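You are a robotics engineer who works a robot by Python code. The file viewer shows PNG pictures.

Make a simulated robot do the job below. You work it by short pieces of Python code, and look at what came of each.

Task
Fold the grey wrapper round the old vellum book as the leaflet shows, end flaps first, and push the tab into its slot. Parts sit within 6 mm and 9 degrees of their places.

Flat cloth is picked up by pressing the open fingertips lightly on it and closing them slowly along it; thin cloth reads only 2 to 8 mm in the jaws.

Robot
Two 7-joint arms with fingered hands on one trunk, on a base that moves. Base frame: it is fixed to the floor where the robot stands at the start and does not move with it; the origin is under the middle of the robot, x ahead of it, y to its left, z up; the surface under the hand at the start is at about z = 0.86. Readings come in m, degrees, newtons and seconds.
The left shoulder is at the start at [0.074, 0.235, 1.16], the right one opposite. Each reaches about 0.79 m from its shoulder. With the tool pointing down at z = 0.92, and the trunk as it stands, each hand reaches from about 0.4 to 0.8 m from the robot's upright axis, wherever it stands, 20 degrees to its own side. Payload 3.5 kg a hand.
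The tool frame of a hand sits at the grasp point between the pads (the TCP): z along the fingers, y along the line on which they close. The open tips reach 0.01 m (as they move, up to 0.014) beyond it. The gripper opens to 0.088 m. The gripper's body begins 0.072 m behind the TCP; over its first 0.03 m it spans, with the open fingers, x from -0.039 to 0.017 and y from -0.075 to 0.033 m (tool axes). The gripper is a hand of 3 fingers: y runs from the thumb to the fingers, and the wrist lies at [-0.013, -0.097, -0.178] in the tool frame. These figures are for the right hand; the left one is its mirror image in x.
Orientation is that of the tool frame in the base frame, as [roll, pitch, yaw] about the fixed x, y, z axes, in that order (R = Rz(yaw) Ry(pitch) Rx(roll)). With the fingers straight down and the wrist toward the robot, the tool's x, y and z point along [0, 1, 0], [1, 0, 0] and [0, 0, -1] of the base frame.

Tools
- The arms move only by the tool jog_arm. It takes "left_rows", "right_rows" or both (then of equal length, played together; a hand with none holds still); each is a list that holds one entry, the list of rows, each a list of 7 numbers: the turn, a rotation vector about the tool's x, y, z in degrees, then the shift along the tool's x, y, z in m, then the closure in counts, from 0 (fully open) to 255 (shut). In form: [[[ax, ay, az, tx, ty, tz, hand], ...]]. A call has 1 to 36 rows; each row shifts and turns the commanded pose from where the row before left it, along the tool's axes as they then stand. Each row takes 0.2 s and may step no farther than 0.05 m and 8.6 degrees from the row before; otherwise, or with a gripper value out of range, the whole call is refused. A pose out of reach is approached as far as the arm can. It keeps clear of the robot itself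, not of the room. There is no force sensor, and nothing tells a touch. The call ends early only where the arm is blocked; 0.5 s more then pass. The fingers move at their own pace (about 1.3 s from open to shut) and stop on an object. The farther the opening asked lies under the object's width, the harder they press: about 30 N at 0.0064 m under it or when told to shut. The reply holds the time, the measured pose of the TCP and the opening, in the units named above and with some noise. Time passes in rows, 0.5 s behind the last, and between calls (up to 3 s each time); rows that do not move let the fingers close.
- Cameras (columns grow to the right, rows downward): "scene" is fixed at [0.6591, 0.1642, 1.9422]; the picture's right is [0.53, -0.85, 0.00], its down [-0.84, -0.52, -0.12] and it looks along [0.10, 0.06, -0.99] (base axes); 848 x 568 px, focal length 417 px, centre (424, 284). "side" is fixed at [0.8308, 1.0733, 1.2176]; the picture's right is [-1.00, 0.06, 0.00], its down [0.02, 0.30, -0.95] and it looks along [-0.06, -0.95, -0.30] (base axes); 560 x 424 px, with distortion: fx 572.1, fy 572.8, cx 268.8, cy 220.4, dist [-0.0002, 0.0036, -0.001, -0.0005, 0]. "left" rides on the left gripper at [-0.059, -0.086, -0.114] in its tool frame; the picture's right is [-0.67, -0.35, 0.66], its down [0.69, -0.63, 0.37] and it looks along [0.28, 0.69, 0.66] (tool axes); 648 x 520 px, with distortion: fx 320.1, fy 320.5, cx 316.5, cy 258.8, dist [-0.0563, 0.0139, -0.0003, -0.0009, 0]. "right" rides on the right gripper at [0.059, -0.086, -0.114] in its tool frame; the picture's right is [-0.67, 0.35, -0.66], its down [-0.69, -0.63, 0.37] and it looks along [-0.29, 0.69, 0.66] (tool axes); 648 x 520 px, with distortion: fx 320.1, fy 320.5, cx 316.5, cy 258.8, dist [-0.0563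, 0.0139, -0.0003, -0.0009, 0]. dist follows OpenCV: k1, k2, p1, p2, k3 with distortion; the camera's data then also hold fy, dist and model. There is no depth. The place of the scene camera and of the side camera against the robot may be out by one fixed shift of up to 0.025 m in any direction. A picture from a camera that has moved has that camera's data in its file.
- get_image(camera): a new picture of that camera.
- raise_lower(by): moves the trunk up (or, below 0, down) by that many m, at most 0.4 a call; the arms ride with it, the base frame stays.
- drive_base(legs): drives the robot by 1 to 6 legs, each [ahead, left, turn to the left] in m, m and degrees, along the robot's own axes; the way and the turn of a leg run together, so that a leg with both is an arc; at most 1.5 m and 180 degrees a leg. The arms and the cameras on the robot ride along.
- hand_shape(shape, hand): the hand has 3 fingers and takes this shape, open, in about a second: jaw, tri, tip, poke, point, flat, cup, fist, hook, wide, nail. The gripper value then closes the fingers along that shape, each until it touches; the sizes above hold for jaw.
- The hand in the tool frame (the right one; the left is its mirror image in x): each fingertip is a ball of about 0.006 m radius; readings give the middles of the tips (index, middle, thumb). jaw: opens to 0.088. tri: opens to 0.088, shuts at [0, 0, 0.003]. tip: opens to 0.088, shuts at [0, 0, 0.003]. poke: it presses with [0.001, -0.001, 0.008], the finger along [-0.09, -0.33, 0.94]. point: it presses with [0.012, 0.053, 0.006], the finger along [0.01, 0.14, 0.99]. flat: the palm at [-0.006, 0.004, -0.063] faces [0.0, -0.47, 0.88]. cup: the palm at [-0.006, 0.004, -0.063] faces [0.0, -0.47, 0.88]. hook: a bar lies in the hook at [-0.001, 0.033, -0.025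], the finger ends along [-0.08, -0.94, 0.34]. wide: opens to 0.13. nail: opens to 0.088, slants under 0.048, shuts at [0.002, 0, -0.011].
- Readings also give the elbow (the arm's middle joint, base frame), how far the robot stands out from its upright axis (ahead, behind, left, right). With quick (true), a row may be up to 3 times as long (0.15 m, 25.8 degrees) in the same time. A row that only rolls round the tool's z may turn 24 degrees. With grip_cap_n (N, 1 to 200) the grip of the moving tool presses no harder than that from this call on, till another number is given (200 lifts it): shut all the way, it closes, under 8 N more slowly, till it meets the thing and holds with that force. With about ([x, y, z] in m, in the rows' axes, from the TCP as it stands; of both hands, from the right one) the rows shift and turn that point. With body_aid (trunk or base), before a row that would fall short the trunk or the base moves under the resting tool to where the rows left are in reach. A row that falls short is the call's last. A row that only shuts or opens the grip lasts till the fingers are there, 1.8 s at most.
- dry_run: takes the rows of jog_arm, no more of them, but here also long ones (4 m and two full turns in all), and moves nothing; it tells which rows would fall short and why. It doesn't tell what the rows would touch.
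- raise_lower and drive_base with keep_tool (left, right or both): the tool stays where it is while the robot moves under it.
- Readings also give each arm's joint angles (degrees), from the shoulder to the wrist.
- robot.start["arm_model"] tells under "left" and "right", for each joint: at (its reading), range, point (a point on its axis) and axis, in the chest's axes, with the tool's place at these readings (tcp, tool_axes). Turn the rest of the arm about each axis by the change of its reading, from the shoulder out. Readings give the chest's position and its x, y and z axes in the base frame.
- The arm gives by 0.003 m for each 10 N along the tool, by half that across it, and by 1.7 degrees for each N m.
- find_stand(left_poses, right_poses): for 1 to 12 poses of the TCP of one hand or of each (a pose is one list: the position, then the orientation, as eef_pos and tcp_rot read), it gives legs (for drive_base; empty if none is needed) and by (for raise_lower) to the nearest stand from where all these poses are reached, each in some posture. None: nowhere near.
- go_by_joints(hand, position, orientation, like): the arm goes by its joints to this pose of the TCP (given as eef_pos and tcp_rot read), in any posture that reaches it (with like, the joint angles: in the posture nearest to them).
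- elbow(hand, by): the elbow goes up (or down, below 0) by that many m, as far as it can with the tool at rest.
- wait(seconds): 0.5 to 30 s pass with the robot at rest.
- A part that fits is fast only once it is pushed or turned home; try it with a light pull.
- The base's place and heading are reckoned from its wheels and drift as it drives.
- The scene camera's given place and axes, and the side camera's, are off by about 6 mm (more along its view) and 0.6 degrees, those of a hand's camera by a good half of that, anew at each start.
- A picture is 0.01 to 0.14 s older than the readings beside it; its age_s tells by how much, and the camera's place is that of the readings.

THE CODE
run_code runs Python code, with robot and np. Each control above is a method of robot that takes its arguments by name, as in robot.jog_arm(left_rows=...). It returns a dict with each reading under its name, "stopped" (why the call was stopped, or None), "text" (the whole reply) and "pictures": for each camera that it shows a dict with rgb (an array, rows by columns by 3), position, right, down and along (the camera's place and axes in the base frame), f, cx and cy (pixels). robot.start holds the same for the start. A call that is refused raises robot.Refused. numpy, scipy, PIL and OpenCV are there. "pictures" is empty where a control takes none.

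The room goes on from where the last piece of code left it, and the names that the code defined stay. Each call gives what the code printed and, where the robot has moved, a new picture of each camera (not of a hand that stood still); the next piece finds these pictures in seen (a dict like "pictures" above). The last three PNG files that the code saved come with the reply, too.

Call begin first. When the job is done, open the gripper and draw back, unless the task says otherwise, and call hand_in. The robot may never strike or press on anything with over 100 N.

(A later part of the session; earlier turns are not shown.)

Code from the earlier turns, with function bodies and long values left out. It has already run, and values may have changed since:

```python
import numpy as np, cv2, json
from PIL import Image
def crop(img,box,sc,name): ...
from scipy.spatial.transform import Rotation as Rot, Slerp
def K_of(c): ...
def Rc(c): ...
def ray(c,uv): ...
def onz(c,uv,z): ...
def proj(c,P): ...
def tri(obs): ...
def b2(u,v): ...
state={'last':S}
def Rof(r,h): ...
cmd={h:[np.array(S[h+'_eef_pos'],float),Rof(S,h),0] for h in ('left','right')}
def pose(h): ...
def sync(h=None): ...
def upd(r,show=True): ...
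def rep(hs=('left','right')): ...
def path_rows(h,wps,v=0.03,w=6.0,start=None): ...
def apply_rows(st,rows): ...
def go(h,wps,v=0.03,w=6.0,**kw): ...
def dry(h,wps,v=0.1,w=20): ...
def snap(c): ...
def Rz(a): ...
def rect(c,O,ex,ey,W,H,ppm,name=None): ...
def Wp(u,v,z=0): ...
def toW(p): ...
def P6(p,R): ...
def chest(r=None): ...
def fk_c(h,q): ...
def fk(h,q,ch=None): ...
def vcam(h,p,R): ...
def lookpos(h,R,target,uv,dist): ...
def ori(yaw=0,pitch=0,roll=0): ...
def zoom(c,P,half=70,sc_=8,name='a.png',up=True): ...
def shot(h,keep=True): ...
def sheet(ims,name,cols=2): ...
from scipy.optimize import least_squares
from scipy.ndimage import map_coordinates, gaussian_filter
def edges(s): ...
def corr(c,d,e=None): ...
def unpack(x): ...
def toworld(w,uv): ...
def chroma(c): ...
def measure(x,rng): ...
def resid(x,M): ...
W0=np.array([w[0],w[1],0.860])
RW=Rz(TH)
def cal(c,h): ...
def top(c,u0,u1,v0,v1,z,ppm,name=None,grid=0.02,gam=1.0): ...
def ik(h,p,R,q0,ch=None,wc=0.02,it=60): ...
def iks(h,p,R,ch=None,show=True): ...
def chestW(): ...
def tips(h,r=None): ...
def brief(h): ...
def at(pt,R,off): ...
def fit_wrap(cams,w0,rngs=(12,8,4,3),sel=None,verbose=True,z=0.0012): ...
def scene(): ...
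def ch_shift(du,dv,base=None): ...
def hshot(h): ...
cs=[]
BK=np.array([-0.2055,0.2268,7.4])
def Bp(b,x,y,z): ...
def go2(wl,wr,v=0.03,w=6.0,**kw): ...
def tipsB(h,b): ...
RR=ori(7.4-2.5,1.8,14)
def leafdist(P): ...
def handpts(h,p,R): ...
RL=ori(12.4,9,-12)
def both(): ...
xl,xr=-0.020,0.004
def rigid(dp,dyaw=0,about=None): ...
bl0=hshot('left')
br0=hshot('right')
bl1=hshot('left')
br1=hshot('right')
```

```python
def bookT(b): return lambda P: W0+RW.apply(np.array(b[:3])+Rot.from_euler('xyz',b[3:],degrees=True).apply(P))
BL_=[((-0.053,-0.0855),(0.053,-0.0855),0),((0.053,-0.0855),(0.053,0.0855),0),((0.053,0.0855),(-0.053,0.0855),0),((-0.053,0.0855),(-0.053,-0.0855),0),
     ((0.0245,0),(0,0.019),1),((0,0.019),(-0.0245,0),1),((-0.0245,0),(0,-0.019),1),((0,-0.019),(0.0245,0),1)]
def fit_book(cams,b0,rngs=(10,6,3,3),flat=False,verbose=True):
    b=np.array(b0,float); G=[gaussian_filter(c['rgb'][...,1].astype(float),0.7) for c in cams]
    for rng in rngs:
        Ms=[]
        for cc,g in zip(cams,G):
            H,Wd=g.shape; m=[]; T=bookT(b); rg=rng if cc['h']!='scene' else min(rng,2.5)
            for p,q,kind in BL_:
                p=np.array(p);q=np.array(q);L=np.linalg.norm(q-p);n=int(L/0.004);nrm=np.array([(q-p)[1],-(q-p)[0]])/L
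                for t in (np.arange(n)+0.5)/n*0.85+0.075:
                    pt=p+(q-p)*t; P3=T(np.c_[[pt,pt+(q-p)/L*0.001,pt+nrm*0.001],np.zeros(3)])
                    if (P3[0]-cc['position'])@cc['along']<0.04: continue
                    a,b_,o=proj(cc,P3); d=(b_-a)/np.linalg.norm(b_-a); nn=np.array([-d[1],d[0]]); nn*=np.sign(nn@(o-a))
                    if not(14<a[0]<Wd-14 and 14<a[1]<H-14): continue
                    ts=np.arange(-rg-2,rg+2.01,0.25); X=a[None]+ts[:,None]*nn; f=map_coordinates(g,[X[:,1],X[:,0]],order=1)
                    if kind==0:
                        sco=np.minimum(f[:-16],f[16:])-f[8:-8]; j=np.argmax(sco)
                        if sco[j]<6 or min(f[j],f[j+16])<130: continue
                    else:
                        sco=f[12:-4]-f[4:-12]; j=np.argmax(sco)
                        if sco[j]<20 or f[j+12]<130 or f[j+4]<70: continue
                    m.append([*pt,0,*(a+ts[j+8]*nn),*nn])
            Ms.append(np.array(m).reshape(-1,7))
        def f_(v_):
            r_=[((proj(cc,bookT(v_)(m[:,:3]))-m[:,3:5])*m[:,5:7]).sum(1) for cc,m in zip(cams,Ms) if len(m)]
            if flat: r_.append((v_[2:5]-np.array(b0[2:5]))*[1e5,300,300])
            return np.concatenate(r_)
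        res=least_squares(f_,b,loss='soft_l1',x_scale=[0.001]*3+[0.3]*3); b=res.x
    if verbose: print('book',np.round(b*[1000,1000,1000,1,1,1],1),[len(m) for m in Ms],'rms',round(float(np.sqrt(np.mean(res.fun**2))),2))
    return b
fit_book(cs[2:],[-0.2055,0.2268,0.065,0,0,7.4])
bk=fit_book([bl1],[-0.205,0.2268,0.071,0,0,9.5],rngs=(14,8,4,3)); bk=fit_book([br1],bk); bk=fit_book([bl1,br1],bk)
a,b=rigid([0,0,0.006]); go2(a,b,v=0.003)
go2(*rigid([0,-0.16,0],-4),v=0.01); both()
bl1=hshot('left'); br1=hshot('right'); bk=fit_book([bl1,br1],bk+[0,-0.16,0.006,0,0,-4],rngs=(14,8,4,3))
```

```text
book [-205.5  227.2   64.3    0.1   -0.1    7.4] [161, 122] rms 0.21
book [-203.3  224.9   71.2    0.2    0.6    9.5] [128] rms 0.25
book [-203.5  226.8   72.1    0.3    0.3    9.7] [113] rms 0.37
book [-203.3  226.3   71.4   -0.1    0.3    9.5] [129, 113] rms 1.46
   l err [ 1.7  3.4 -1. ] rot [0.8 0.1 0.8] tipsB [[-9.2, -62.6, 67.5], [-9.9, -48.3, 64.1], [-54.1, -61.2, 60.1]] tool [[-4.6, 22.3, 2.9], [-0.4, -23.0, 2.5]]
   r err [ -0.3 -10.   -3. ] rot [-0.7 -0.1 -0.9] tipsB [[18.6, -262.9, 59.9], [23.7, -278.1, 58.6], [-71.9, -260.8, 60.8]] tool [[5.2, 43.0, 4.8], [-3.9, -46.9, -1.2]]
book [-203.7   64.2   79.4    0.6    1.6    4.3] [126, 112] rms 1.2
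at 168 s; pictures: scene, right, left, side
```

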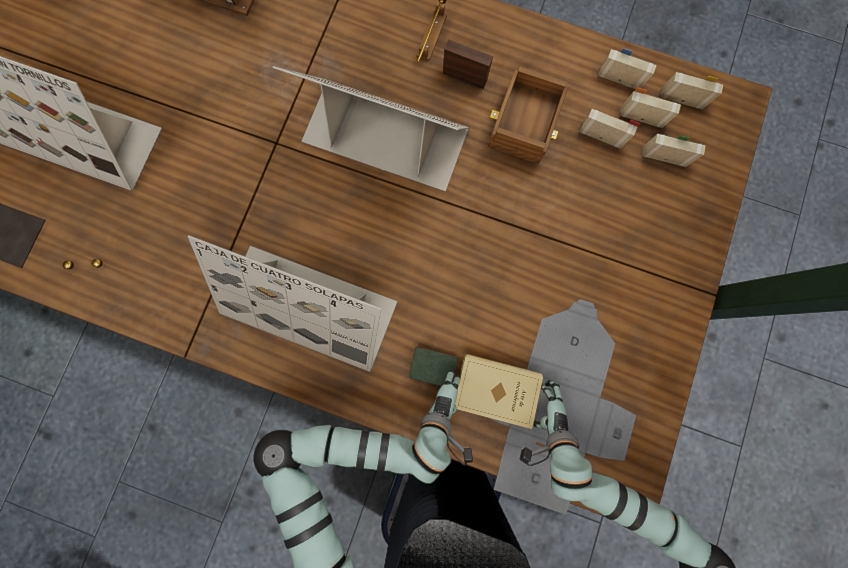

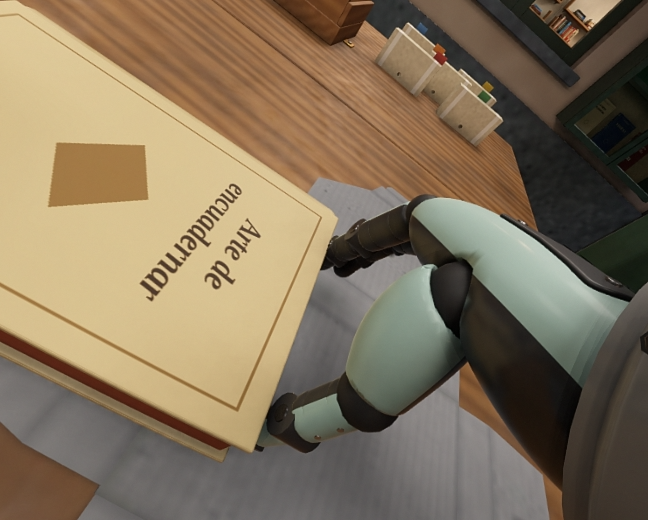

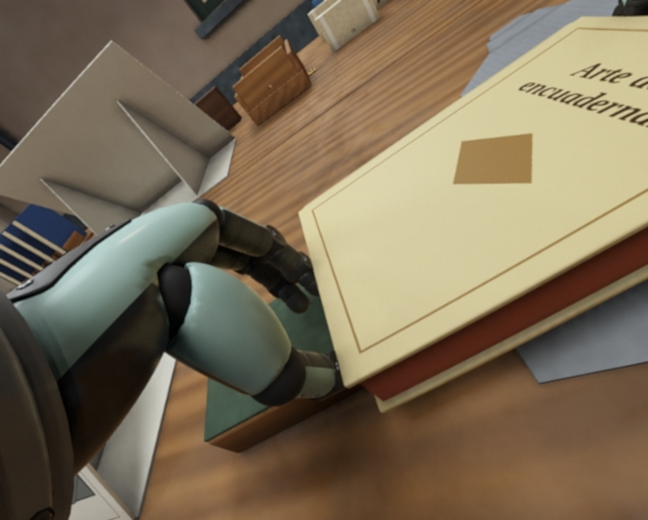

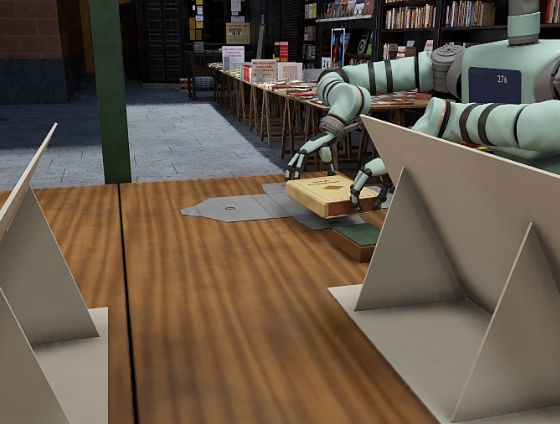

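```python
wv=np.array([-0.2078,-0.1014,0.9])
def rel(bk,wv):
    d=Rz(-wv[2]).apply([bk[0]-wv[0],bk[1]-wv[1],0]); return np.round([d[0]*1000,d[1]*1000,bk[5]-wv[2]],1)
tgt=np.array([wv[0]+0.002,wv[1],0.046])
dp=tgt-bk[:3]
go2(*rigid([dp[0],dp[1]*0.6,0],(wv[2]-bk[5])*0.6),v=0.01)
go2(*rigid([0,dp[1]*0.4,dp[2]],(wv[2]-bk[5])*0.4),v=0.01); both(); rep()
bl1=hshot('left'); br1=hshot('right'); sc1=scene()
bk=fit_book([bl1,br1],[*tgt,0.6,1.6,wv[2]],rngs=(14,8,4,3))
for c in (bl1,br1,sc1):
    b_=fit_book([c],bk,flat=(c is sc1))
    try: w_=fit_wrap([c],wv,rngs=(6,4,3)); print(rel(b_,w_))
    except Exception as e: print(e)
```

```text
l err [ 1.9  0.8 -1.1] rot [ 0.7 -0.3  0.5] tipsB [[-30.5, -227.9, 33.7], [-27.1, -216.2, 30.8], [-68.3, -222.4, 27.0]] tool [[-2.1, 19.2, 2.4], [3.3, -19.2, 1.8]]
   r err [-0.8 -9.  -3.2] rot [-0.4 -0.2 -1.1] tipsB [[-13.4, -427.2, 27.5], [-6.9, -444.2, 25.0], [-101.2, -421.2, 25.8]] tool [[6.4, 40.3, 3.9], [-4.5, -46.9, -0.1]]
left p [ 0.6395 -0.1215  0.8925] rot [170.6, 11.3, 107.9] open 0.0282 err mm [ 1.7  1.1 -1.1] deg 0.96 q [72.9, 35.1, -72.9, 115.2, 57.7, -108.2, 138.6] elb [0.4341, 0.16, 1.0561]
right p [ 0.7034 -0.312   0.8884] rot [178.0, -13.6, 98.9] open 0.0765 err mm [ 1.2 -9.  -3.2] deg 1.19 q [65.3, 71.9, -69.1, 120.2, 58.6, -65.5, 104.9] elb [0.5063, -0.6417, 1.1212]
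t 174.3 base [0.1595, -0.2291, 12.3] chest [0.1778, -0.2258, 1.1459] [0.967, 0.2081, -0.1467]
book [-209.4 -101.3   42.2   -0.2    1.     0.9] [126, 112] rms 0.9
book [-208.2 -101.5   41.2    0.     0.7    1.4] [128] rms 0.2
wrap [-207.5 -101.2    0.7] [92] rms 0.21
[-0.6 -0.3  0.7]
book [-210.1 -101.4   42.3    0.2    0.4    1.7] [112] rms 0.3
wrap [-207.7 -102.6    1.5] [88] rms 0.59
[-2.4  1.2  0.1]
book [-208.4 -100.8   42.2   -0.2    1.     1.5] [153] rms 0.42
wrap [-207.7 -100.9    0.8] [188] rms 0.33
[-0.7  0.1  0.7]
at 175 s; pictures: scene, right, left, side
```

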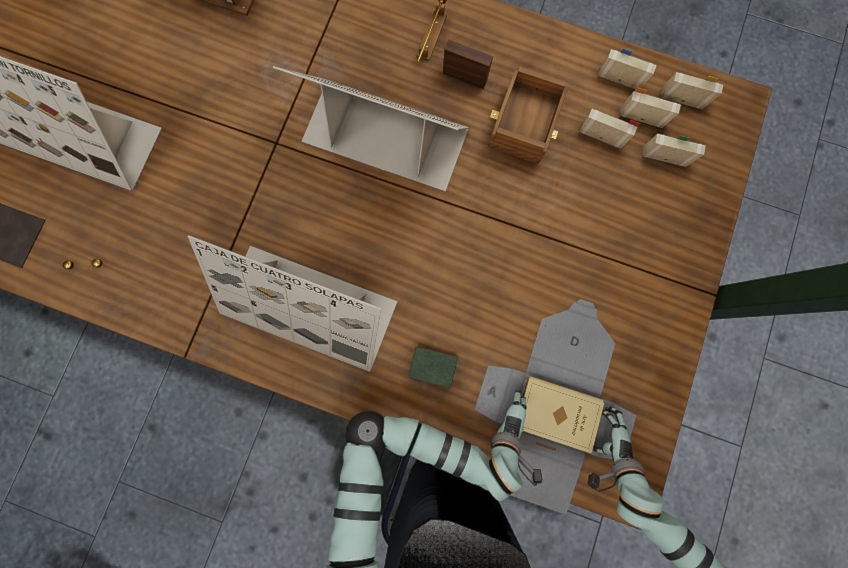

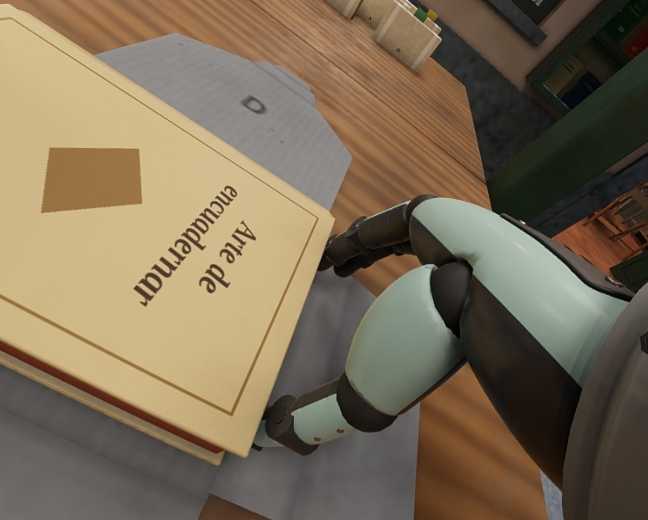

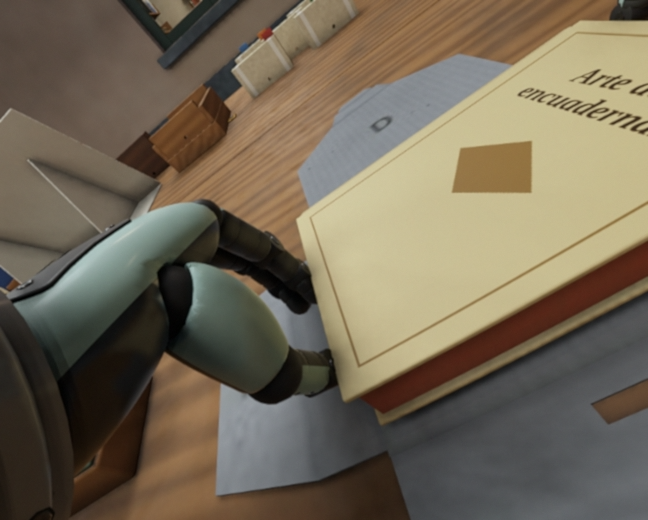

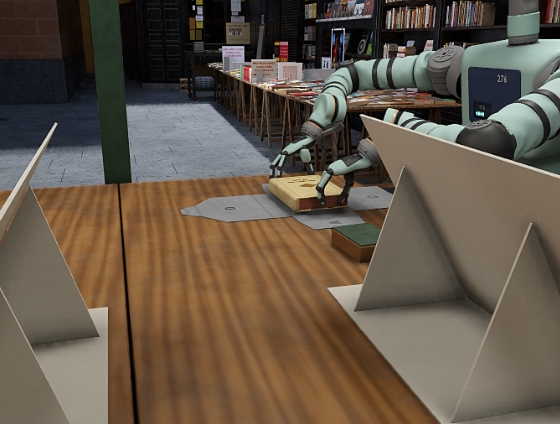

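```python
def meas(z,flat=False):
    global bk,bl1,br1,sc1
    bl1=hshot('left'); br1=hshot('right'); sc1=scene(); out=[]
    bk=fit_book([bl1,br1],[bk[0],bk[1],z,0,0,bk[5]],rngs=(14,8,4,3))
    for c in (bl1,br1,sc1):
        b_=fit_book([c],bk,flat=(c is sc1),verbose=False)
        try:
            w_=fit_wrap([c],wv,rngs=(6,4,3),verbose=False); out.append(rel(b_,w_)); print(c['h'],out[-1],'wrap',np.round(w_*[1000,1000,1],1),'book z',round(b_[2]*1000,1))
        except Exception as e: print(e)
    return np.array(out)
go2(*rigid([0.003,0,-0.005],-0.6),v=0.002); both(); o=meas(0.037)
```

```text
l err [ 2.4  0.4 -0.8] rot [ 0.7 -0.1  0.7] tipsB [[-25.3, -228.4, 29.1], [-22.6, -217.1, 26.0], [-64.3, -223.1, 22.4]] tool [[-1.7, 19.9, 2.2], [3.2, -19.7, 1.7]]
   r err [ 0.3 -9.  -4.7] rot [-0.3 -0.2 -0.9] tipsB [[-10.4, -430.2, 20.1], [-3.9, -445.0, 18.5], [-96.4, -421.8, 19.0]] tool [[4.1, 40.6, 4.3], [-4.6, -45.2, 0.3]]
book [-204.1 -102.    36.6    0.3    0.9    0.2] [127, 112] rms 1.41
left [ 3.8 -2.1  0.2] wrap [-207.  -100.3    0.6] book z 36.6
right [ 5.3 -1.4  0.1] wrap [-209.4 -100.5    0.9] book z 35.0
scene [ 3.7 -1.3 -0. ] wrap [-207.7 -100.9    0.8] book z 36.6
at 178 s; pictures: scene, right, left, side
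```

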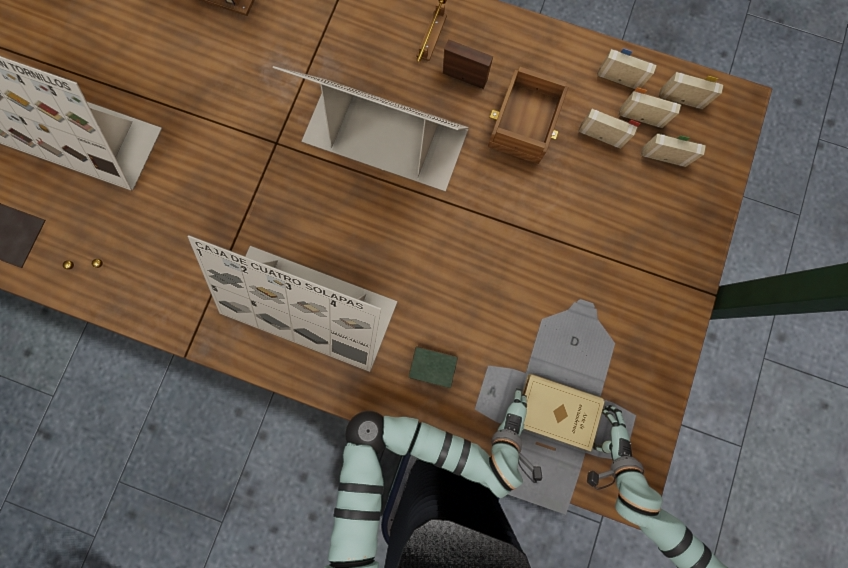

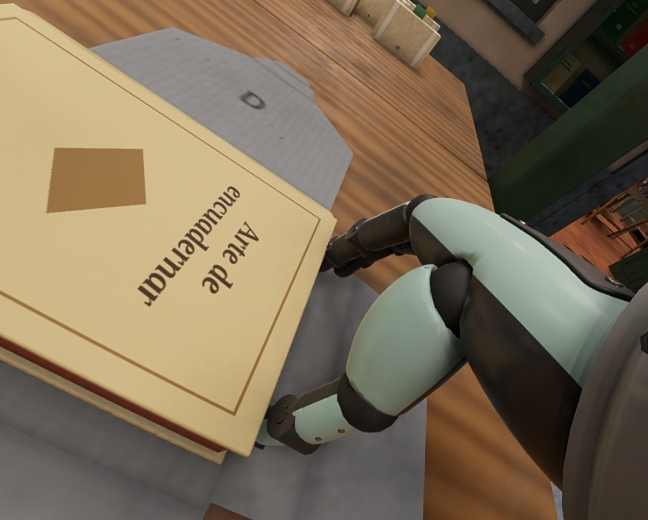

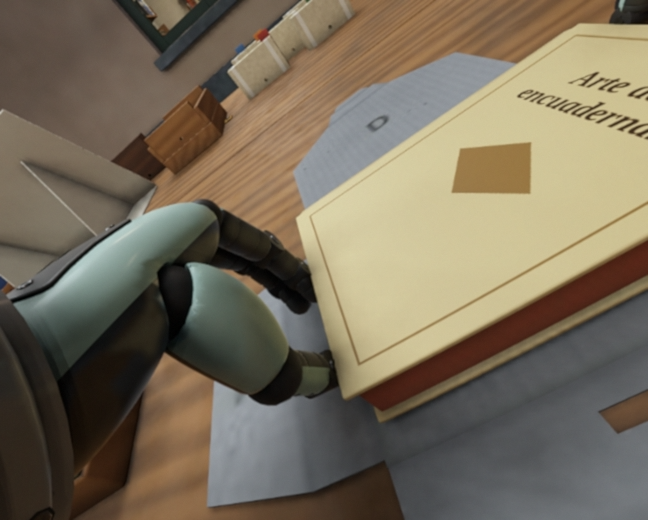

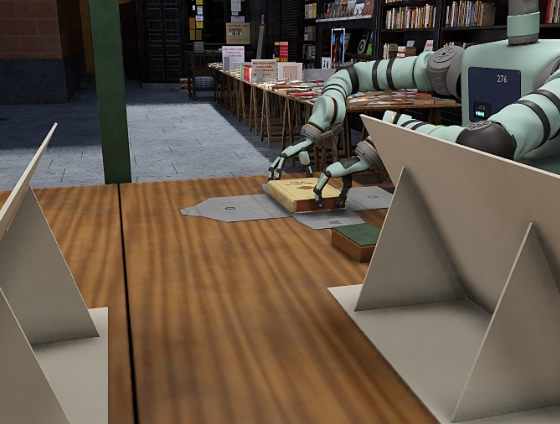

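```python
go2(*rigid([-0.0018,0.0015,-0.001],0),v=0.001); o=meas(0.0355)
go2(*rigid([0,0,-0.004],0),v=0.002); both(); o=meas(0.033)
```

```text
book [-206.6 -100.5   35.9    0.3    0.5    0.3] [127, 112] rms 0.78
left [ 1.9  0.2 -0. ] wrap [-207.6 -101.     0.7] book z 35.1
right [-0.4  1.2 -0.5] wrap [-206.7 -101.7    1.5] book z 35.7
scene [ 1.7  0.2 -0. ] wrap [-207.7 -100.9    0.8] book z 35.9
   l err [ 2.5 -0.1 -0.5] rot [ 0.6 -0.2  0.8] tipsB [[-26.9, -227.2, 24.5], [-24.2, -215.9, 21.3], [-65.9, -222.0, 17.7]] tool [[-1.7, 19.9, 2.2], [3.2, -19.7, 1.7]]
   r err [-0.3 -9.1 -0.3] rot [-0.3 -0.5 -1.1] tipsB [[-10.9, -428.4, 20.5], [-6.2, -443.5, 18.2], [-98.5, -421.3, 19.2]] tool [[4.9, 42.3, 3.7], [-5.6, -44.8, -1.0]]
book [-205.8 -100.1   34.9   -0.1    0.4    0.6] [128, 113] rms 0.89
left [ 2.3 -0.2  0.4] wrap [-207.1 -100.6    0.6] book z 34.2
right [-1.5  1.9 -0.4] wrap [-204.5 -101.7    1.6] book z 34.5
scene [2.1 0.6 0.2] wrap [-207.7 -100.9    0.8] book z 34.9
at 184 s; pictures: scene, left, side
```

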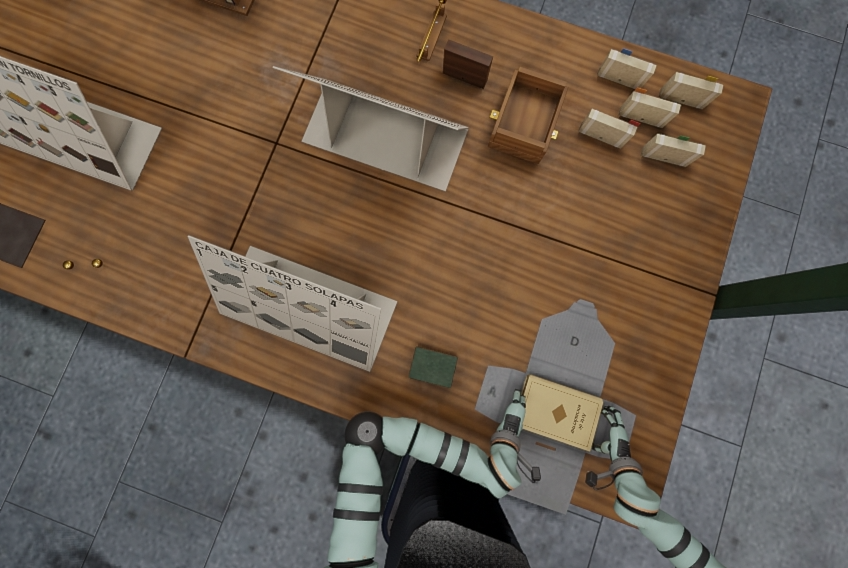

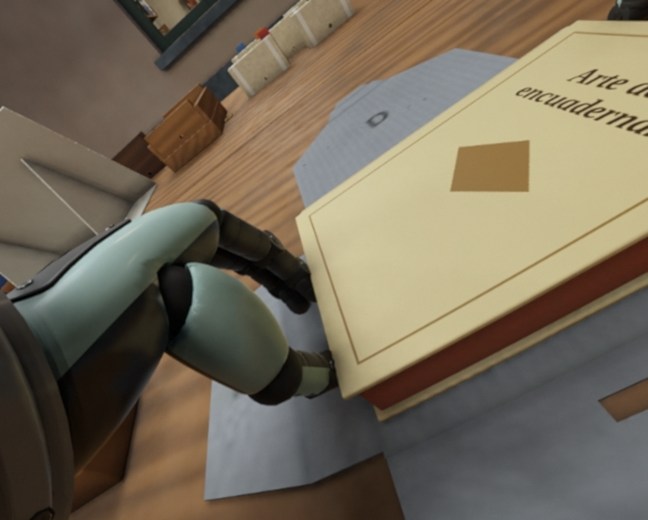

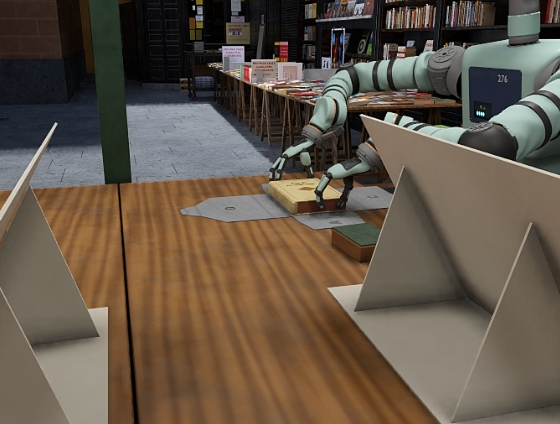

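```python
def sh(h,dp): return cmd[h][0]+RW.apply(dp)
go2([(sh('left',[0,0.008,0]),None)],[(sh('right',[0,-0.008,0]),None)],v=0.002)
go2([(sh('left',[0,0.012,0.002]),None)],[(sh('right',[0,-0.012,0.002]),None)],v=0.004)
go2([(sh('left',[0,0.02,0.08]),None)],[(sh('right',[0,-0.02,0.08]),None)],v=0.02)
sync()
go2([(Wp(-0.22,0.06,0.13),ori(-30,5),0),(None,None,None,2)],[(Wp(-0.22,-0.26,0.13),ori(30,5),0),(None,None,None,2)]); rep()
o=meas(0.0345)
sheet([top(c,-0.30,-0.11,-0.22,0.02,0.0345,3000) for c in (bl1,br1)],'a.png',2)
```

```text
left p [ 0.6305 -0.0578  0.9912] rot [175.0, -0.1, 72.6] open 0.0829 err mm [-1.   0.9  1.2] deg 0.16 q [79.4, 56.9, -61.2, 120.4, 78.6, -80.9, 78.3] elb [0.3897, 0.2399, 1.1408]
right p [ 0.7018 -0.3714  0.9898] rot [174.8, 0.0, 132.4] open 0.0853 err mm [ 1.1 -0.3 -0.2] deg 0.22 q [73.3, 90.2, -65.2, 120.5, 91.4, -49.3, 38.9] elb [0.454, -0.6864, 1.1982]
t 192.8 base [0.1595, -0.2291, 12.3] chest [0.178, -0.226, 1.1456] [0.9672, 0.208, -0.1455]
book [-205.5  -97.9   33.2   -0.1   -0.3    0.6] [164, 164] rms 0.78
left [ 1.   1.  -0.2] wrap [-206.6  -97.8    0.8] book z 34.7
right [ 1.5  1.1 -0.2] wrap [-208.   -99.6    0.8] book z 33.7
scene [ 1.6  0.8 -0.2] wrap [-208.1 -100.2    0.7] book z 33.2
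at 193 s; pictures: scene, right, left, side, a.png
```

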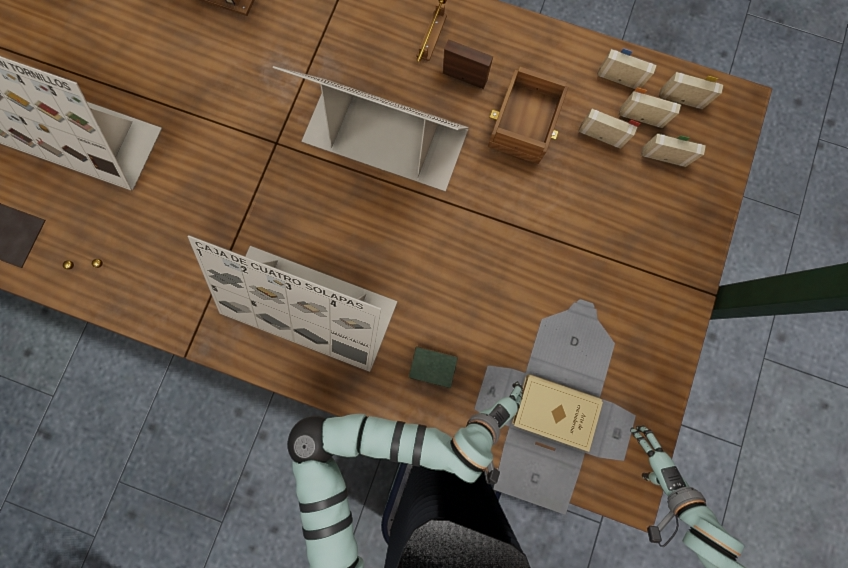

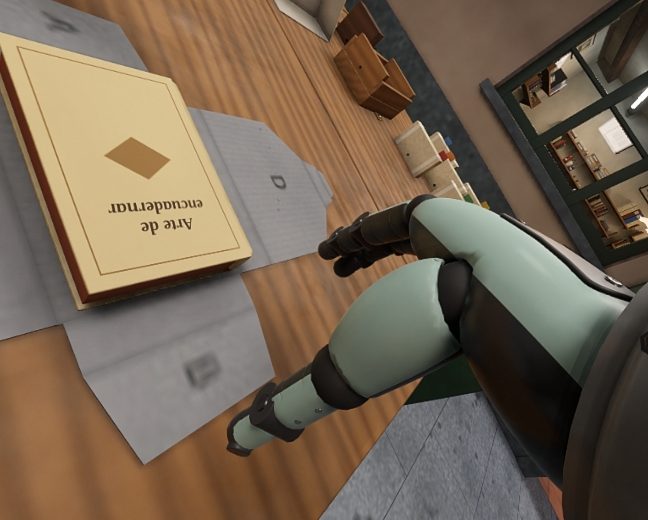

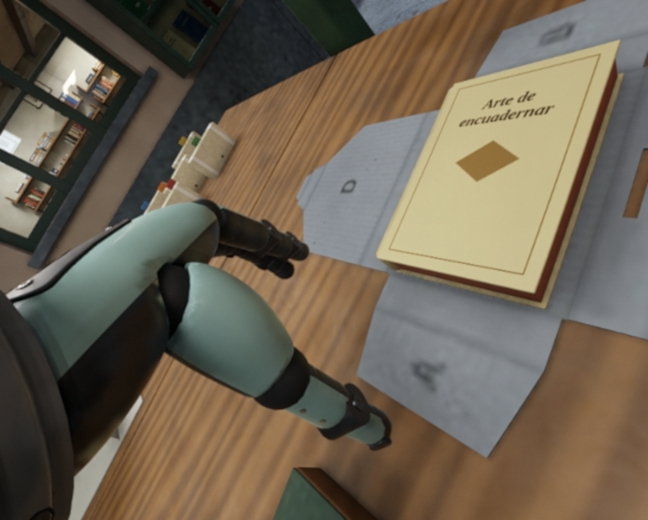

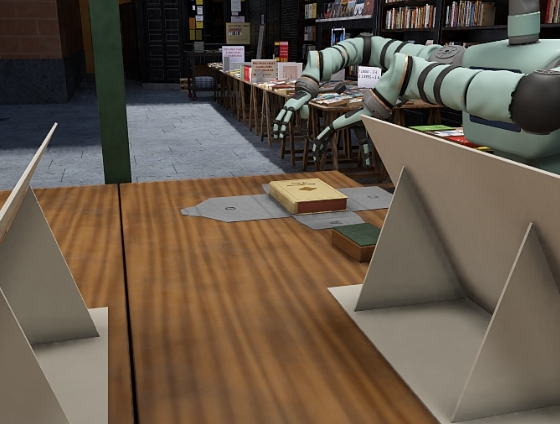

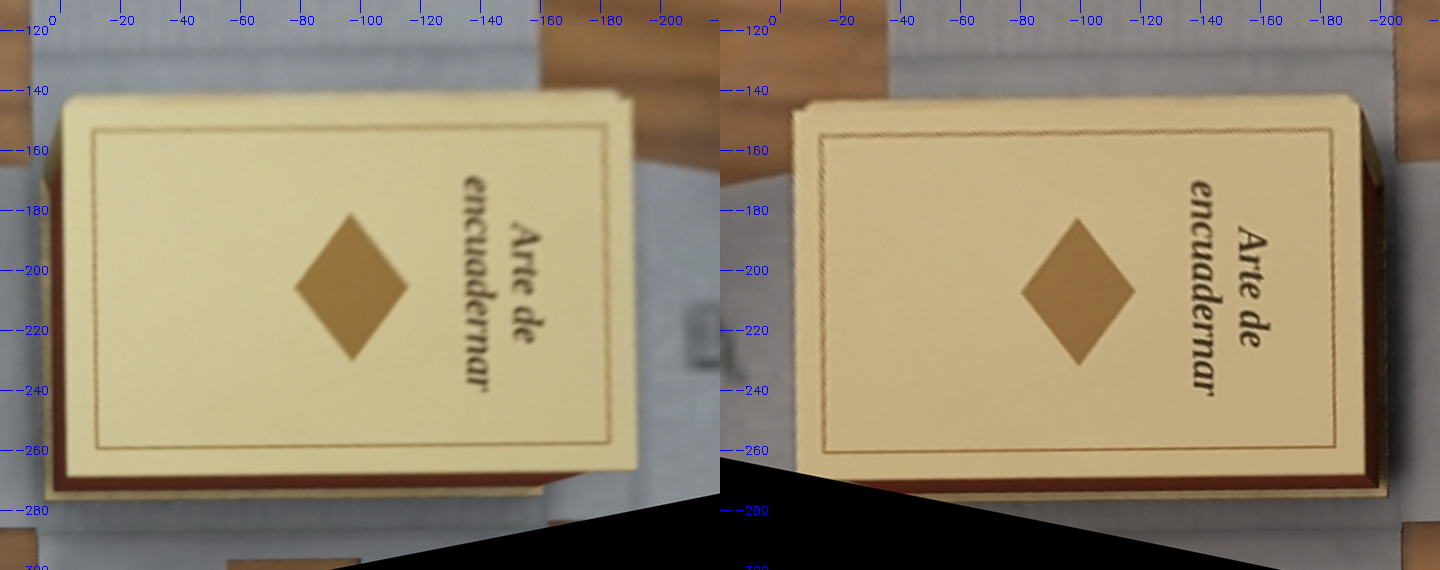

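```python
wv=np.array([-0.2078,-0.0995,0.8])
def Pp(x,y,z=0): return Bp(wv,x,y,z)
def toP(p): return Rz(-wv[2]).apply(toW(p)-[wv[0],wv[1],0])
def tipsP(h): return np.round(np.array([Rz(-wv[2]).apply(t-[wv[0],wv[1],0]) for t in tips(h)])*1000,1)
def st(h):
    p,R=pose(h); t=tipsP(h); ft=np.round(np.array(state['last'][h+'_fingertips'])*1000,1)
    print(h[0],'cmdP',np.round(toP(cmd[h][0])*1000,1),'err',np.round(RW.inv().apply(p-cmd[h][0])*1000,1),'rot',np.round(RW.inv().apply((R*cmd[h][1].inv()).as_rotvec(degrees=True)),1),'idx',t[0],'thumb',t[2],'tool',ft[0],ft[2])
upd(robot.hand_shape(shape='nail',hand='left')); cmd['left'][2]=0
RA=ori(-90+0.8,0)
print(dry('left',[(Pp(0,0.18,0.08),RA,120),(Pp(0,0.18,0.0),RA,120)]))
go('left',[(Pp(0,0.18,0.08),RA,120),(Pp(0,0.18,0.04),RA,120),(None,None,None,3)]); st('left'); rep(['left']); print(toW(state['last']['left_elbow']))
tg=Pp(0,0.18,0.04)
for yaw,pit,rol,uv in ((20,45,0,(130,250)),(30,50,0,(150,200)),(10,45,0,(100,300)),(15,50,-20,(150,200)),(0,50,0,(80,300))):
    R=ori(yaw,pit,rol); p=lookpos('right',R,tg,uv,0.19); print(yaw,pit,'tcp',toP(p),'cam',toP(vcam('right',p,R)['position']),'thumb',toP(p+R.apply([0,-0.057,0])),dry('right',[(p,R)]).split('\n')[0])
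```

```text
every row is in reach
left fingertips at the last pose, as now bent (base frame): [[0.645, -0.083, 0.858], [0.642, -0.031, 0.896], [0.623, 0.013, 0.859]]
l cmdP [  0. 180.  40.] err [-1.   0.2  0. ] rot [-0.1  0.2 -0.2] idx [ -0.8 151.   51. ] thumb [ -2.  210.   51.7] tool [  0.3  29.2 -11. ] [ -1.1 -29.8 -11.7]
left p [ 0.6355 -0.0366  0.9   ] rot [179.9, 0.2, 13.1] open 0.046 err mm [-1. -0.  0.] deg 0.29 q [67.6, 49.6, -55.8, 92.4, 119.5, -74.7, -20.5] elb [0.3855, 0.2282, 1.072]
t 197.1 base [0.1595, -0.2291, 12.3] chest [0.1781, -0.2259, 1.1456] [0.9672, 0.208, -0.1456]
[-0.3982  0.3932  0.212 ]
20 45 tcp [-0.0081  0.0903  0.0837] cam [-0.1615  0.101   0.1015] thumb [-0.0462  0.0771  0.0434] every row is in reach
30 50 tcp [0.0073 0.0773 0.0548] cam [-0.1465  0.0607  0.0601] thumb [-0.0247  0.0594  0.0111] every row is in reach
10 45 tcp [-0.0149  0.1023  0.1091] cam [-0.164   0.1394  0.1269] thumb [-0.0547  0.0959  0.0688] every row is in reach
15 50 tcp [-0.0222  0.0893  0.0858] cam [-0.1746  0.1113  0.0701] thumb [-0.054   0.0658  0.0447] every row is in reach
0 50 tcp [-0.0315  0.0999  0.1113] cam [-0.173   0.1623  0.1166] thumb [-0.0681  0.1004  0.0676] every row is in reach
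at 197 s; pictures: scene, left, side
```

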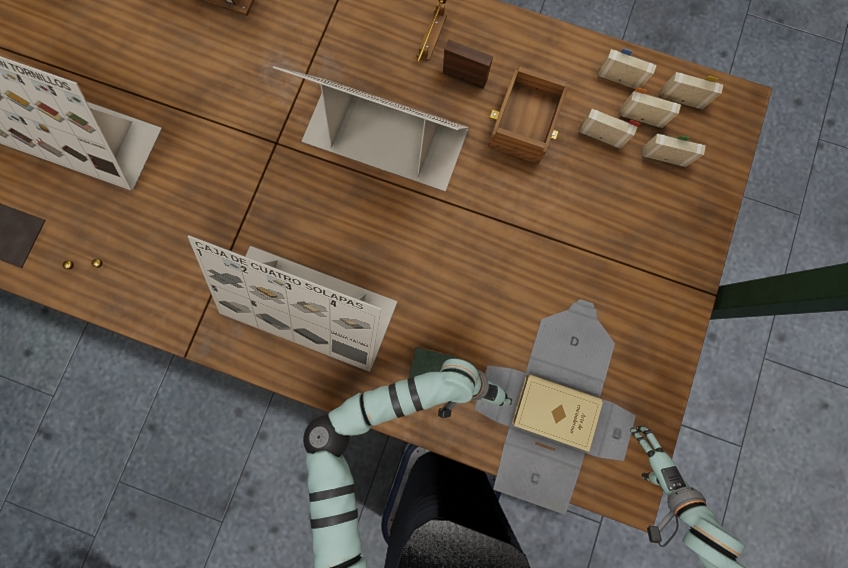

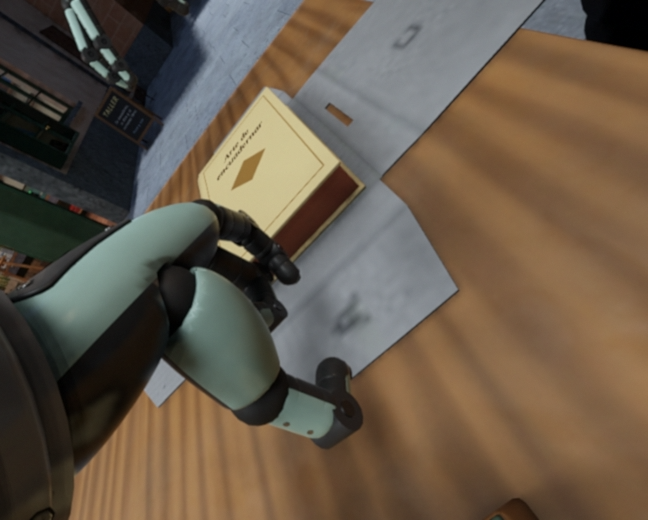

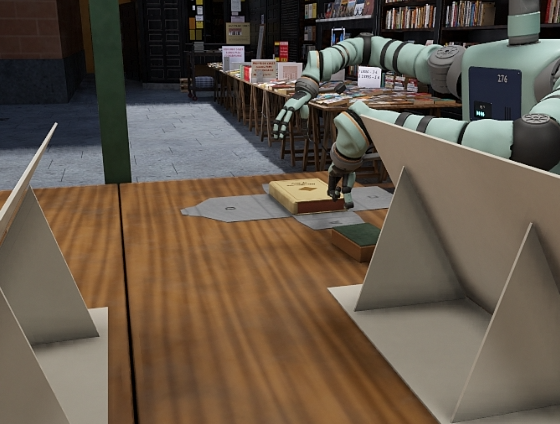

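```python
upd(robot.hand_shape(shape='fist',hand='right')); cmd['right'][2]=0
R=ori(15,48,-15); p=lookpos('right',R,Pp(0,0.18,0.025),(150,200),0.205); print(toP(p),toP(vcam('right',p,R)['position']),toP(p+R.apply([-0.013,-0.097,-0.178])))
wps=[(p+RW.apply([0,-0.12,0.06]),R),(p,R)]
t=dry('right',wps); print(t)
if t.startswith('every'):
    go('right',wps+[(None,None,None,2)]); rep(['right']); print(toW(state['last']['right_elbow']))
def side(c,x,v0,v1,z0,z1,ppm,name=None,gam=0.7,grid=0.01):
    """plane x=const in P, seen from the front: v grows to the left"""
    Rp=RW*Rz(wv[2]); im=rect(c,Pp(x,v1,z1),Rp.apply([0,-1,0]),[0,0,-1],v1-v0,z1-z0,ppm)
    im=np.ascontiguousarray((255*(im/255.)**gam).astype(np.uint8))
    for z in np.arange(np.ceil(z0/grid),z1/grid)*grid:
        y=int(round((z1-z)*ppm)); cv2.line(im,(0,y),(12,y),(0,0,255),1); cv2.putText(im,'%d'%round(z*1000),(14,y+4),0,0.4,(0,0,255),1)
    for v in np.arange(np.ceil(v0/grid),v1/grid)*grid:
        xx=int(round((v1-v)*ppm)); cv2.line(im,(xx,0),(xx,12),(0,0,255),1); cv2.putText(im,'%d'%round(v*1000),(xx-12,24),0,0.4,(0,0,255),1)
    if name: Image.fromarray(im).save(name)
    return im
_=side(hshot('right'),-0.001,0.12,0.26,0.025,0.11,8000,'a.png')
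```

```text
[-0.0346  0.0808  0.0676] [-0.1873  0.1052  0.0619] [-0.2256  0.032   0.1164]
every row is in reach
right fingertips at the last pose, as now bent (base frame): [[0.588, -0.147, 0.952], [0.593, -0.158, 0.955], [0.615, -0.119, 0.946]]
right p [ 0.625  -0.1389  0.9271] rot [132.0, 15.0, 117.6] open 0.0 err mm [-0.7  2.2 -0.5] deg 0.12 q [49.6, 33.6, -70.7, 125.0, -5.3, -95.8, 94.5] elb [0.5053, -0.5118, 0.9535]
t 202.6 base [0.1595, -0.2291, 12.3] chest [0.1783, -0.2244, 1.1452] [0.9671, 0.2079, -0.1469]
[-0.4412 -0.3552  0.0935]
at 203 s; pictures: scene, right, side, a.png
```

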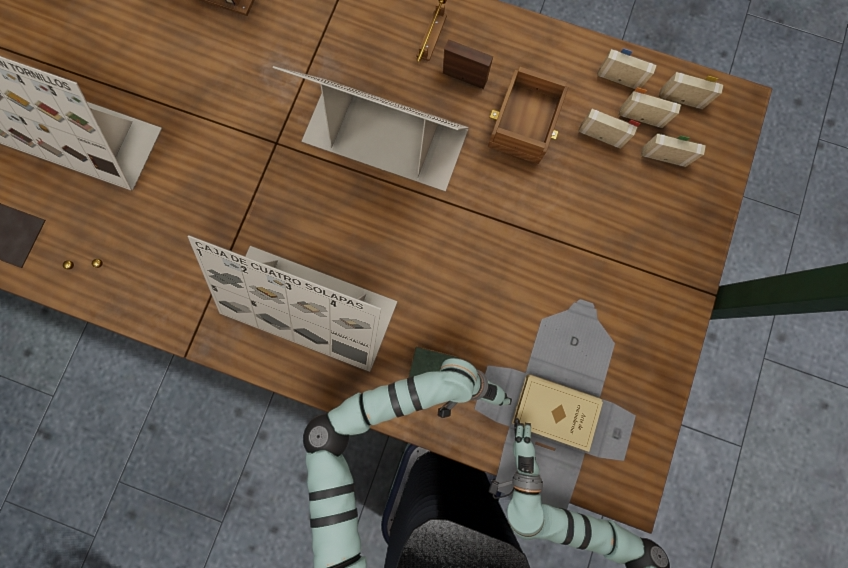

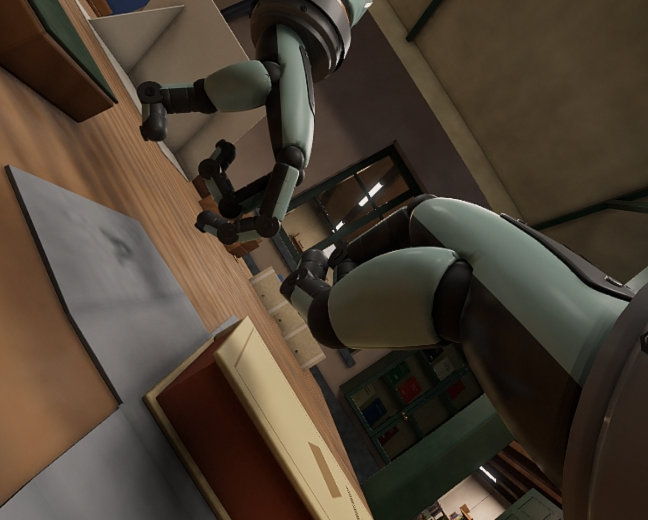

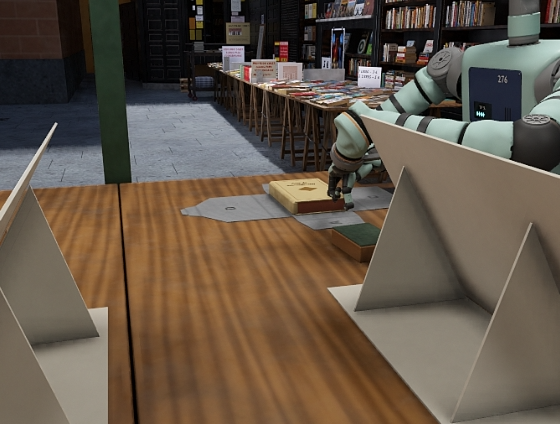

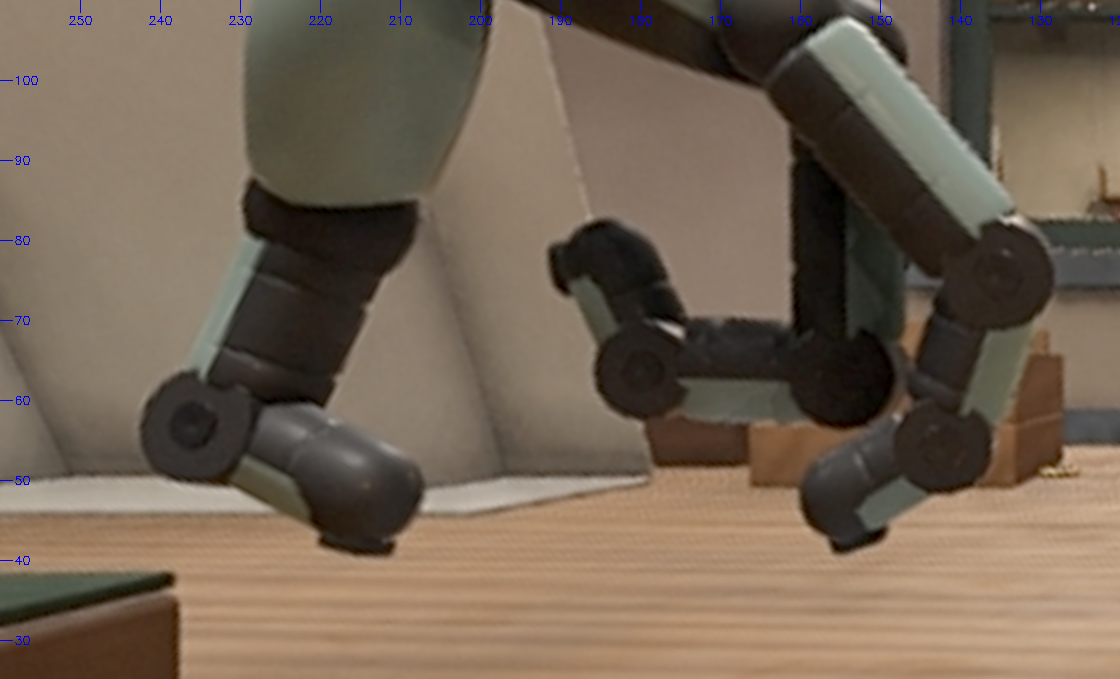

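```python
RA=ori(-90+0.8,2)
THB=np.array([-0.001,-0.0298,-0.0117])
def thumbat(y,z,R=None,x=0.0): R=R or RA; return at(Pp(x,y,z),R,THB)
go('left',[(thumbat(0.206,0.02),RA,120)],v=0.01); st('left')
for z in (0.013,0.010,0.008,0.007,0.006):
    go('left',[(thumbat(0.206,z),RA,120,2)]); st('left')
_=side(hshot('right'),-0.001,0.12,0.26,-0.02,0.06,8000,'a.png')
```

```text
l cmdP [  1.  175.8   9.3] err [-1.5  2.  -0.6] rot [-0.   0.4 -0.3] idx [ -0.2 149.   20.7] thumb [ -1.3 208.   19.4] tool [  0.3  29.2 -11. ] [ -1.1 -29.8 -11.7]
l cmdP [  1.  175.8   2.3] err [-1.8  1.1 -0.7] rot [-0.   0.4 -0.3] idx [ -0.5 148.2  13.6] thumb [ -1.6 207.2  12.3] tool [  0.3  29.2 -11. ] [ -1.1 -29.8 -11.7]
l cmdP [  1.  175.8  -0.7] err [-1.4  1.6 -1.4] rot [-0.   0.4 -0.2] idx [ -0.  148.7   9.9] thumb [ -1.3 207.7   8.6] tool [  0.3  29.2 -11. ] [ -1.1 -29.8 -11.7]
l cmdP [  1.  175.8  -2.7] err [-0.7  1.6  1.1] rot [-0.   0.4 -0.2] idx [  0.6 148.6  10.4] thumb [ -0.7 207.6   9.1] tool [  0.3  29.2 -11. ] [ -1.1 -29.8 -11.7]
l cmdP [  1.  175.8  -3.7] err [-2.6  2.2 -0.6] rot [-0.   0.4 -0.3] idx [ -1.3 149.3   7.7] thumb [ -0.4 208.6   5.4] tool [  0.3  29.2 -11. ] [  0.9 -30.2 -10.8]
l cmdP [  1.  175.8  -4.7] err [-2.8  2.3  0.2] rot [-0.1  0.2 -0.2] idx [ -1.5 149.3   7.6] thumb [ -0.7 208.7   5.2] tool [  0.3  29.2 -11. ] [  0.9 -30.2 -10.8]
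at 207 s; pictures: scene, left, side, a.png
```

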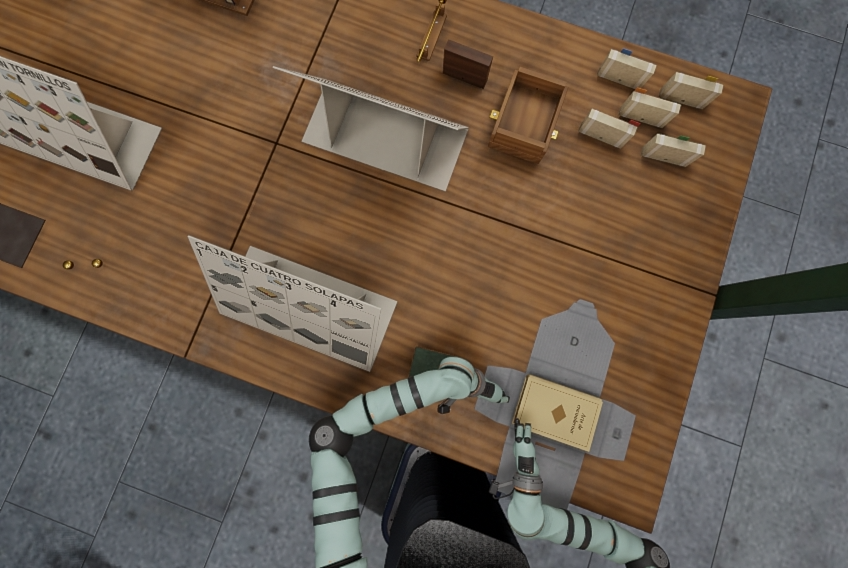

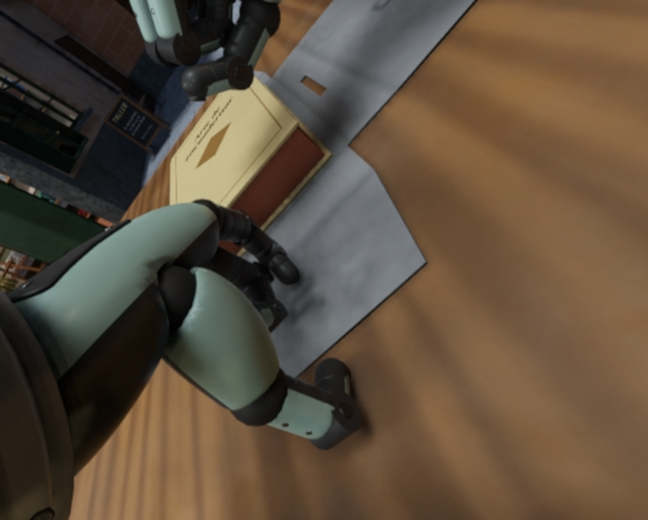

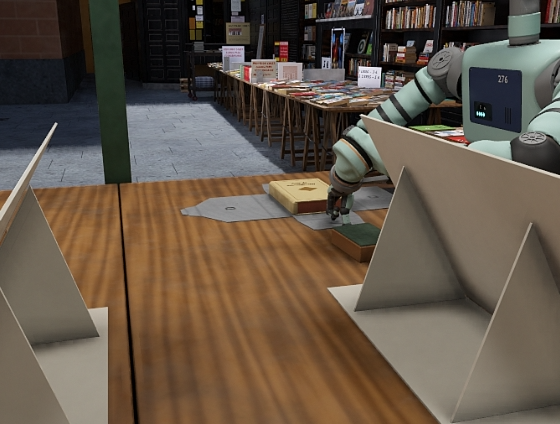

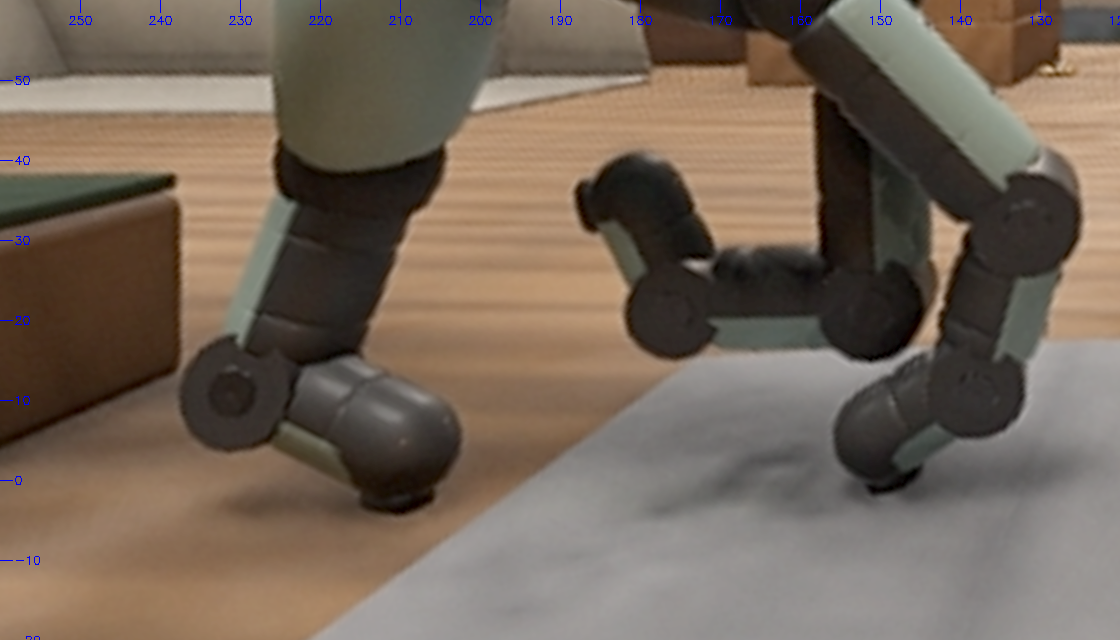

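```python
ims=[]
for y in (0.200,0.197,0.194,0.191):
    go('left',[(thumbat(y,0.006),RA,120,3)]); st('left')
    ims.append(side(hshot('right'),-0.001,0.13,0.24,-0.03,0.04,6000))
sheet(ims,'a.png',2)
w_=fit_wrap([scene()],wv,rngs=(6,4,3),sel=lambda m:m[1]<0.1)
```

```text
l cmdP [  1.  169.8  -4.7] err [-1.5  1.9  2.4] rot [-0.1  0.2 -0.3] idx [ -0.7 143.9   9.5] thumb [  0.6 202.3   7.4] tool [ -0.2  28.3 -10.8] [  0.9 -30.2 -10.8]
l cmdP [  1.  166.8  -4.7] err [-0.8  2.   1.9] rot [ 0.1  0.4 -0.2] idx [  0.1 138.6   8. ] thumb [  1.3 199.4   7. ] tool [-0.1 30.6 -9.8] [  0.9 -30.2 -10.8]
l cmdP [  1.  163.8  -4.7] err [-2.3  1.2  1.1] rot [ 0.1  0.4 -0.2] idx [ -1.4 134.8   7.2] thumb [ -1.1 196.8   6.1] tool [-0.1 30.6 -9.8] [  0.  -31.4 -10.7]
l cmdP [  1.  160.8  -4.7] err [-1.1  1.8  2. ] rot [ 0.1  0.4 -0.3] idx [ -0.4 133.5   9.5] thumb [ -0.5 193.7   8.3] tool [ -0.3  29.5 -11.2] [ -0.7 -30.7 -12. ]
wrap [-208.2 -104.3    1. ] [179] rms 0.38
at 211 s; pictures: scene, left, side, a.png
```

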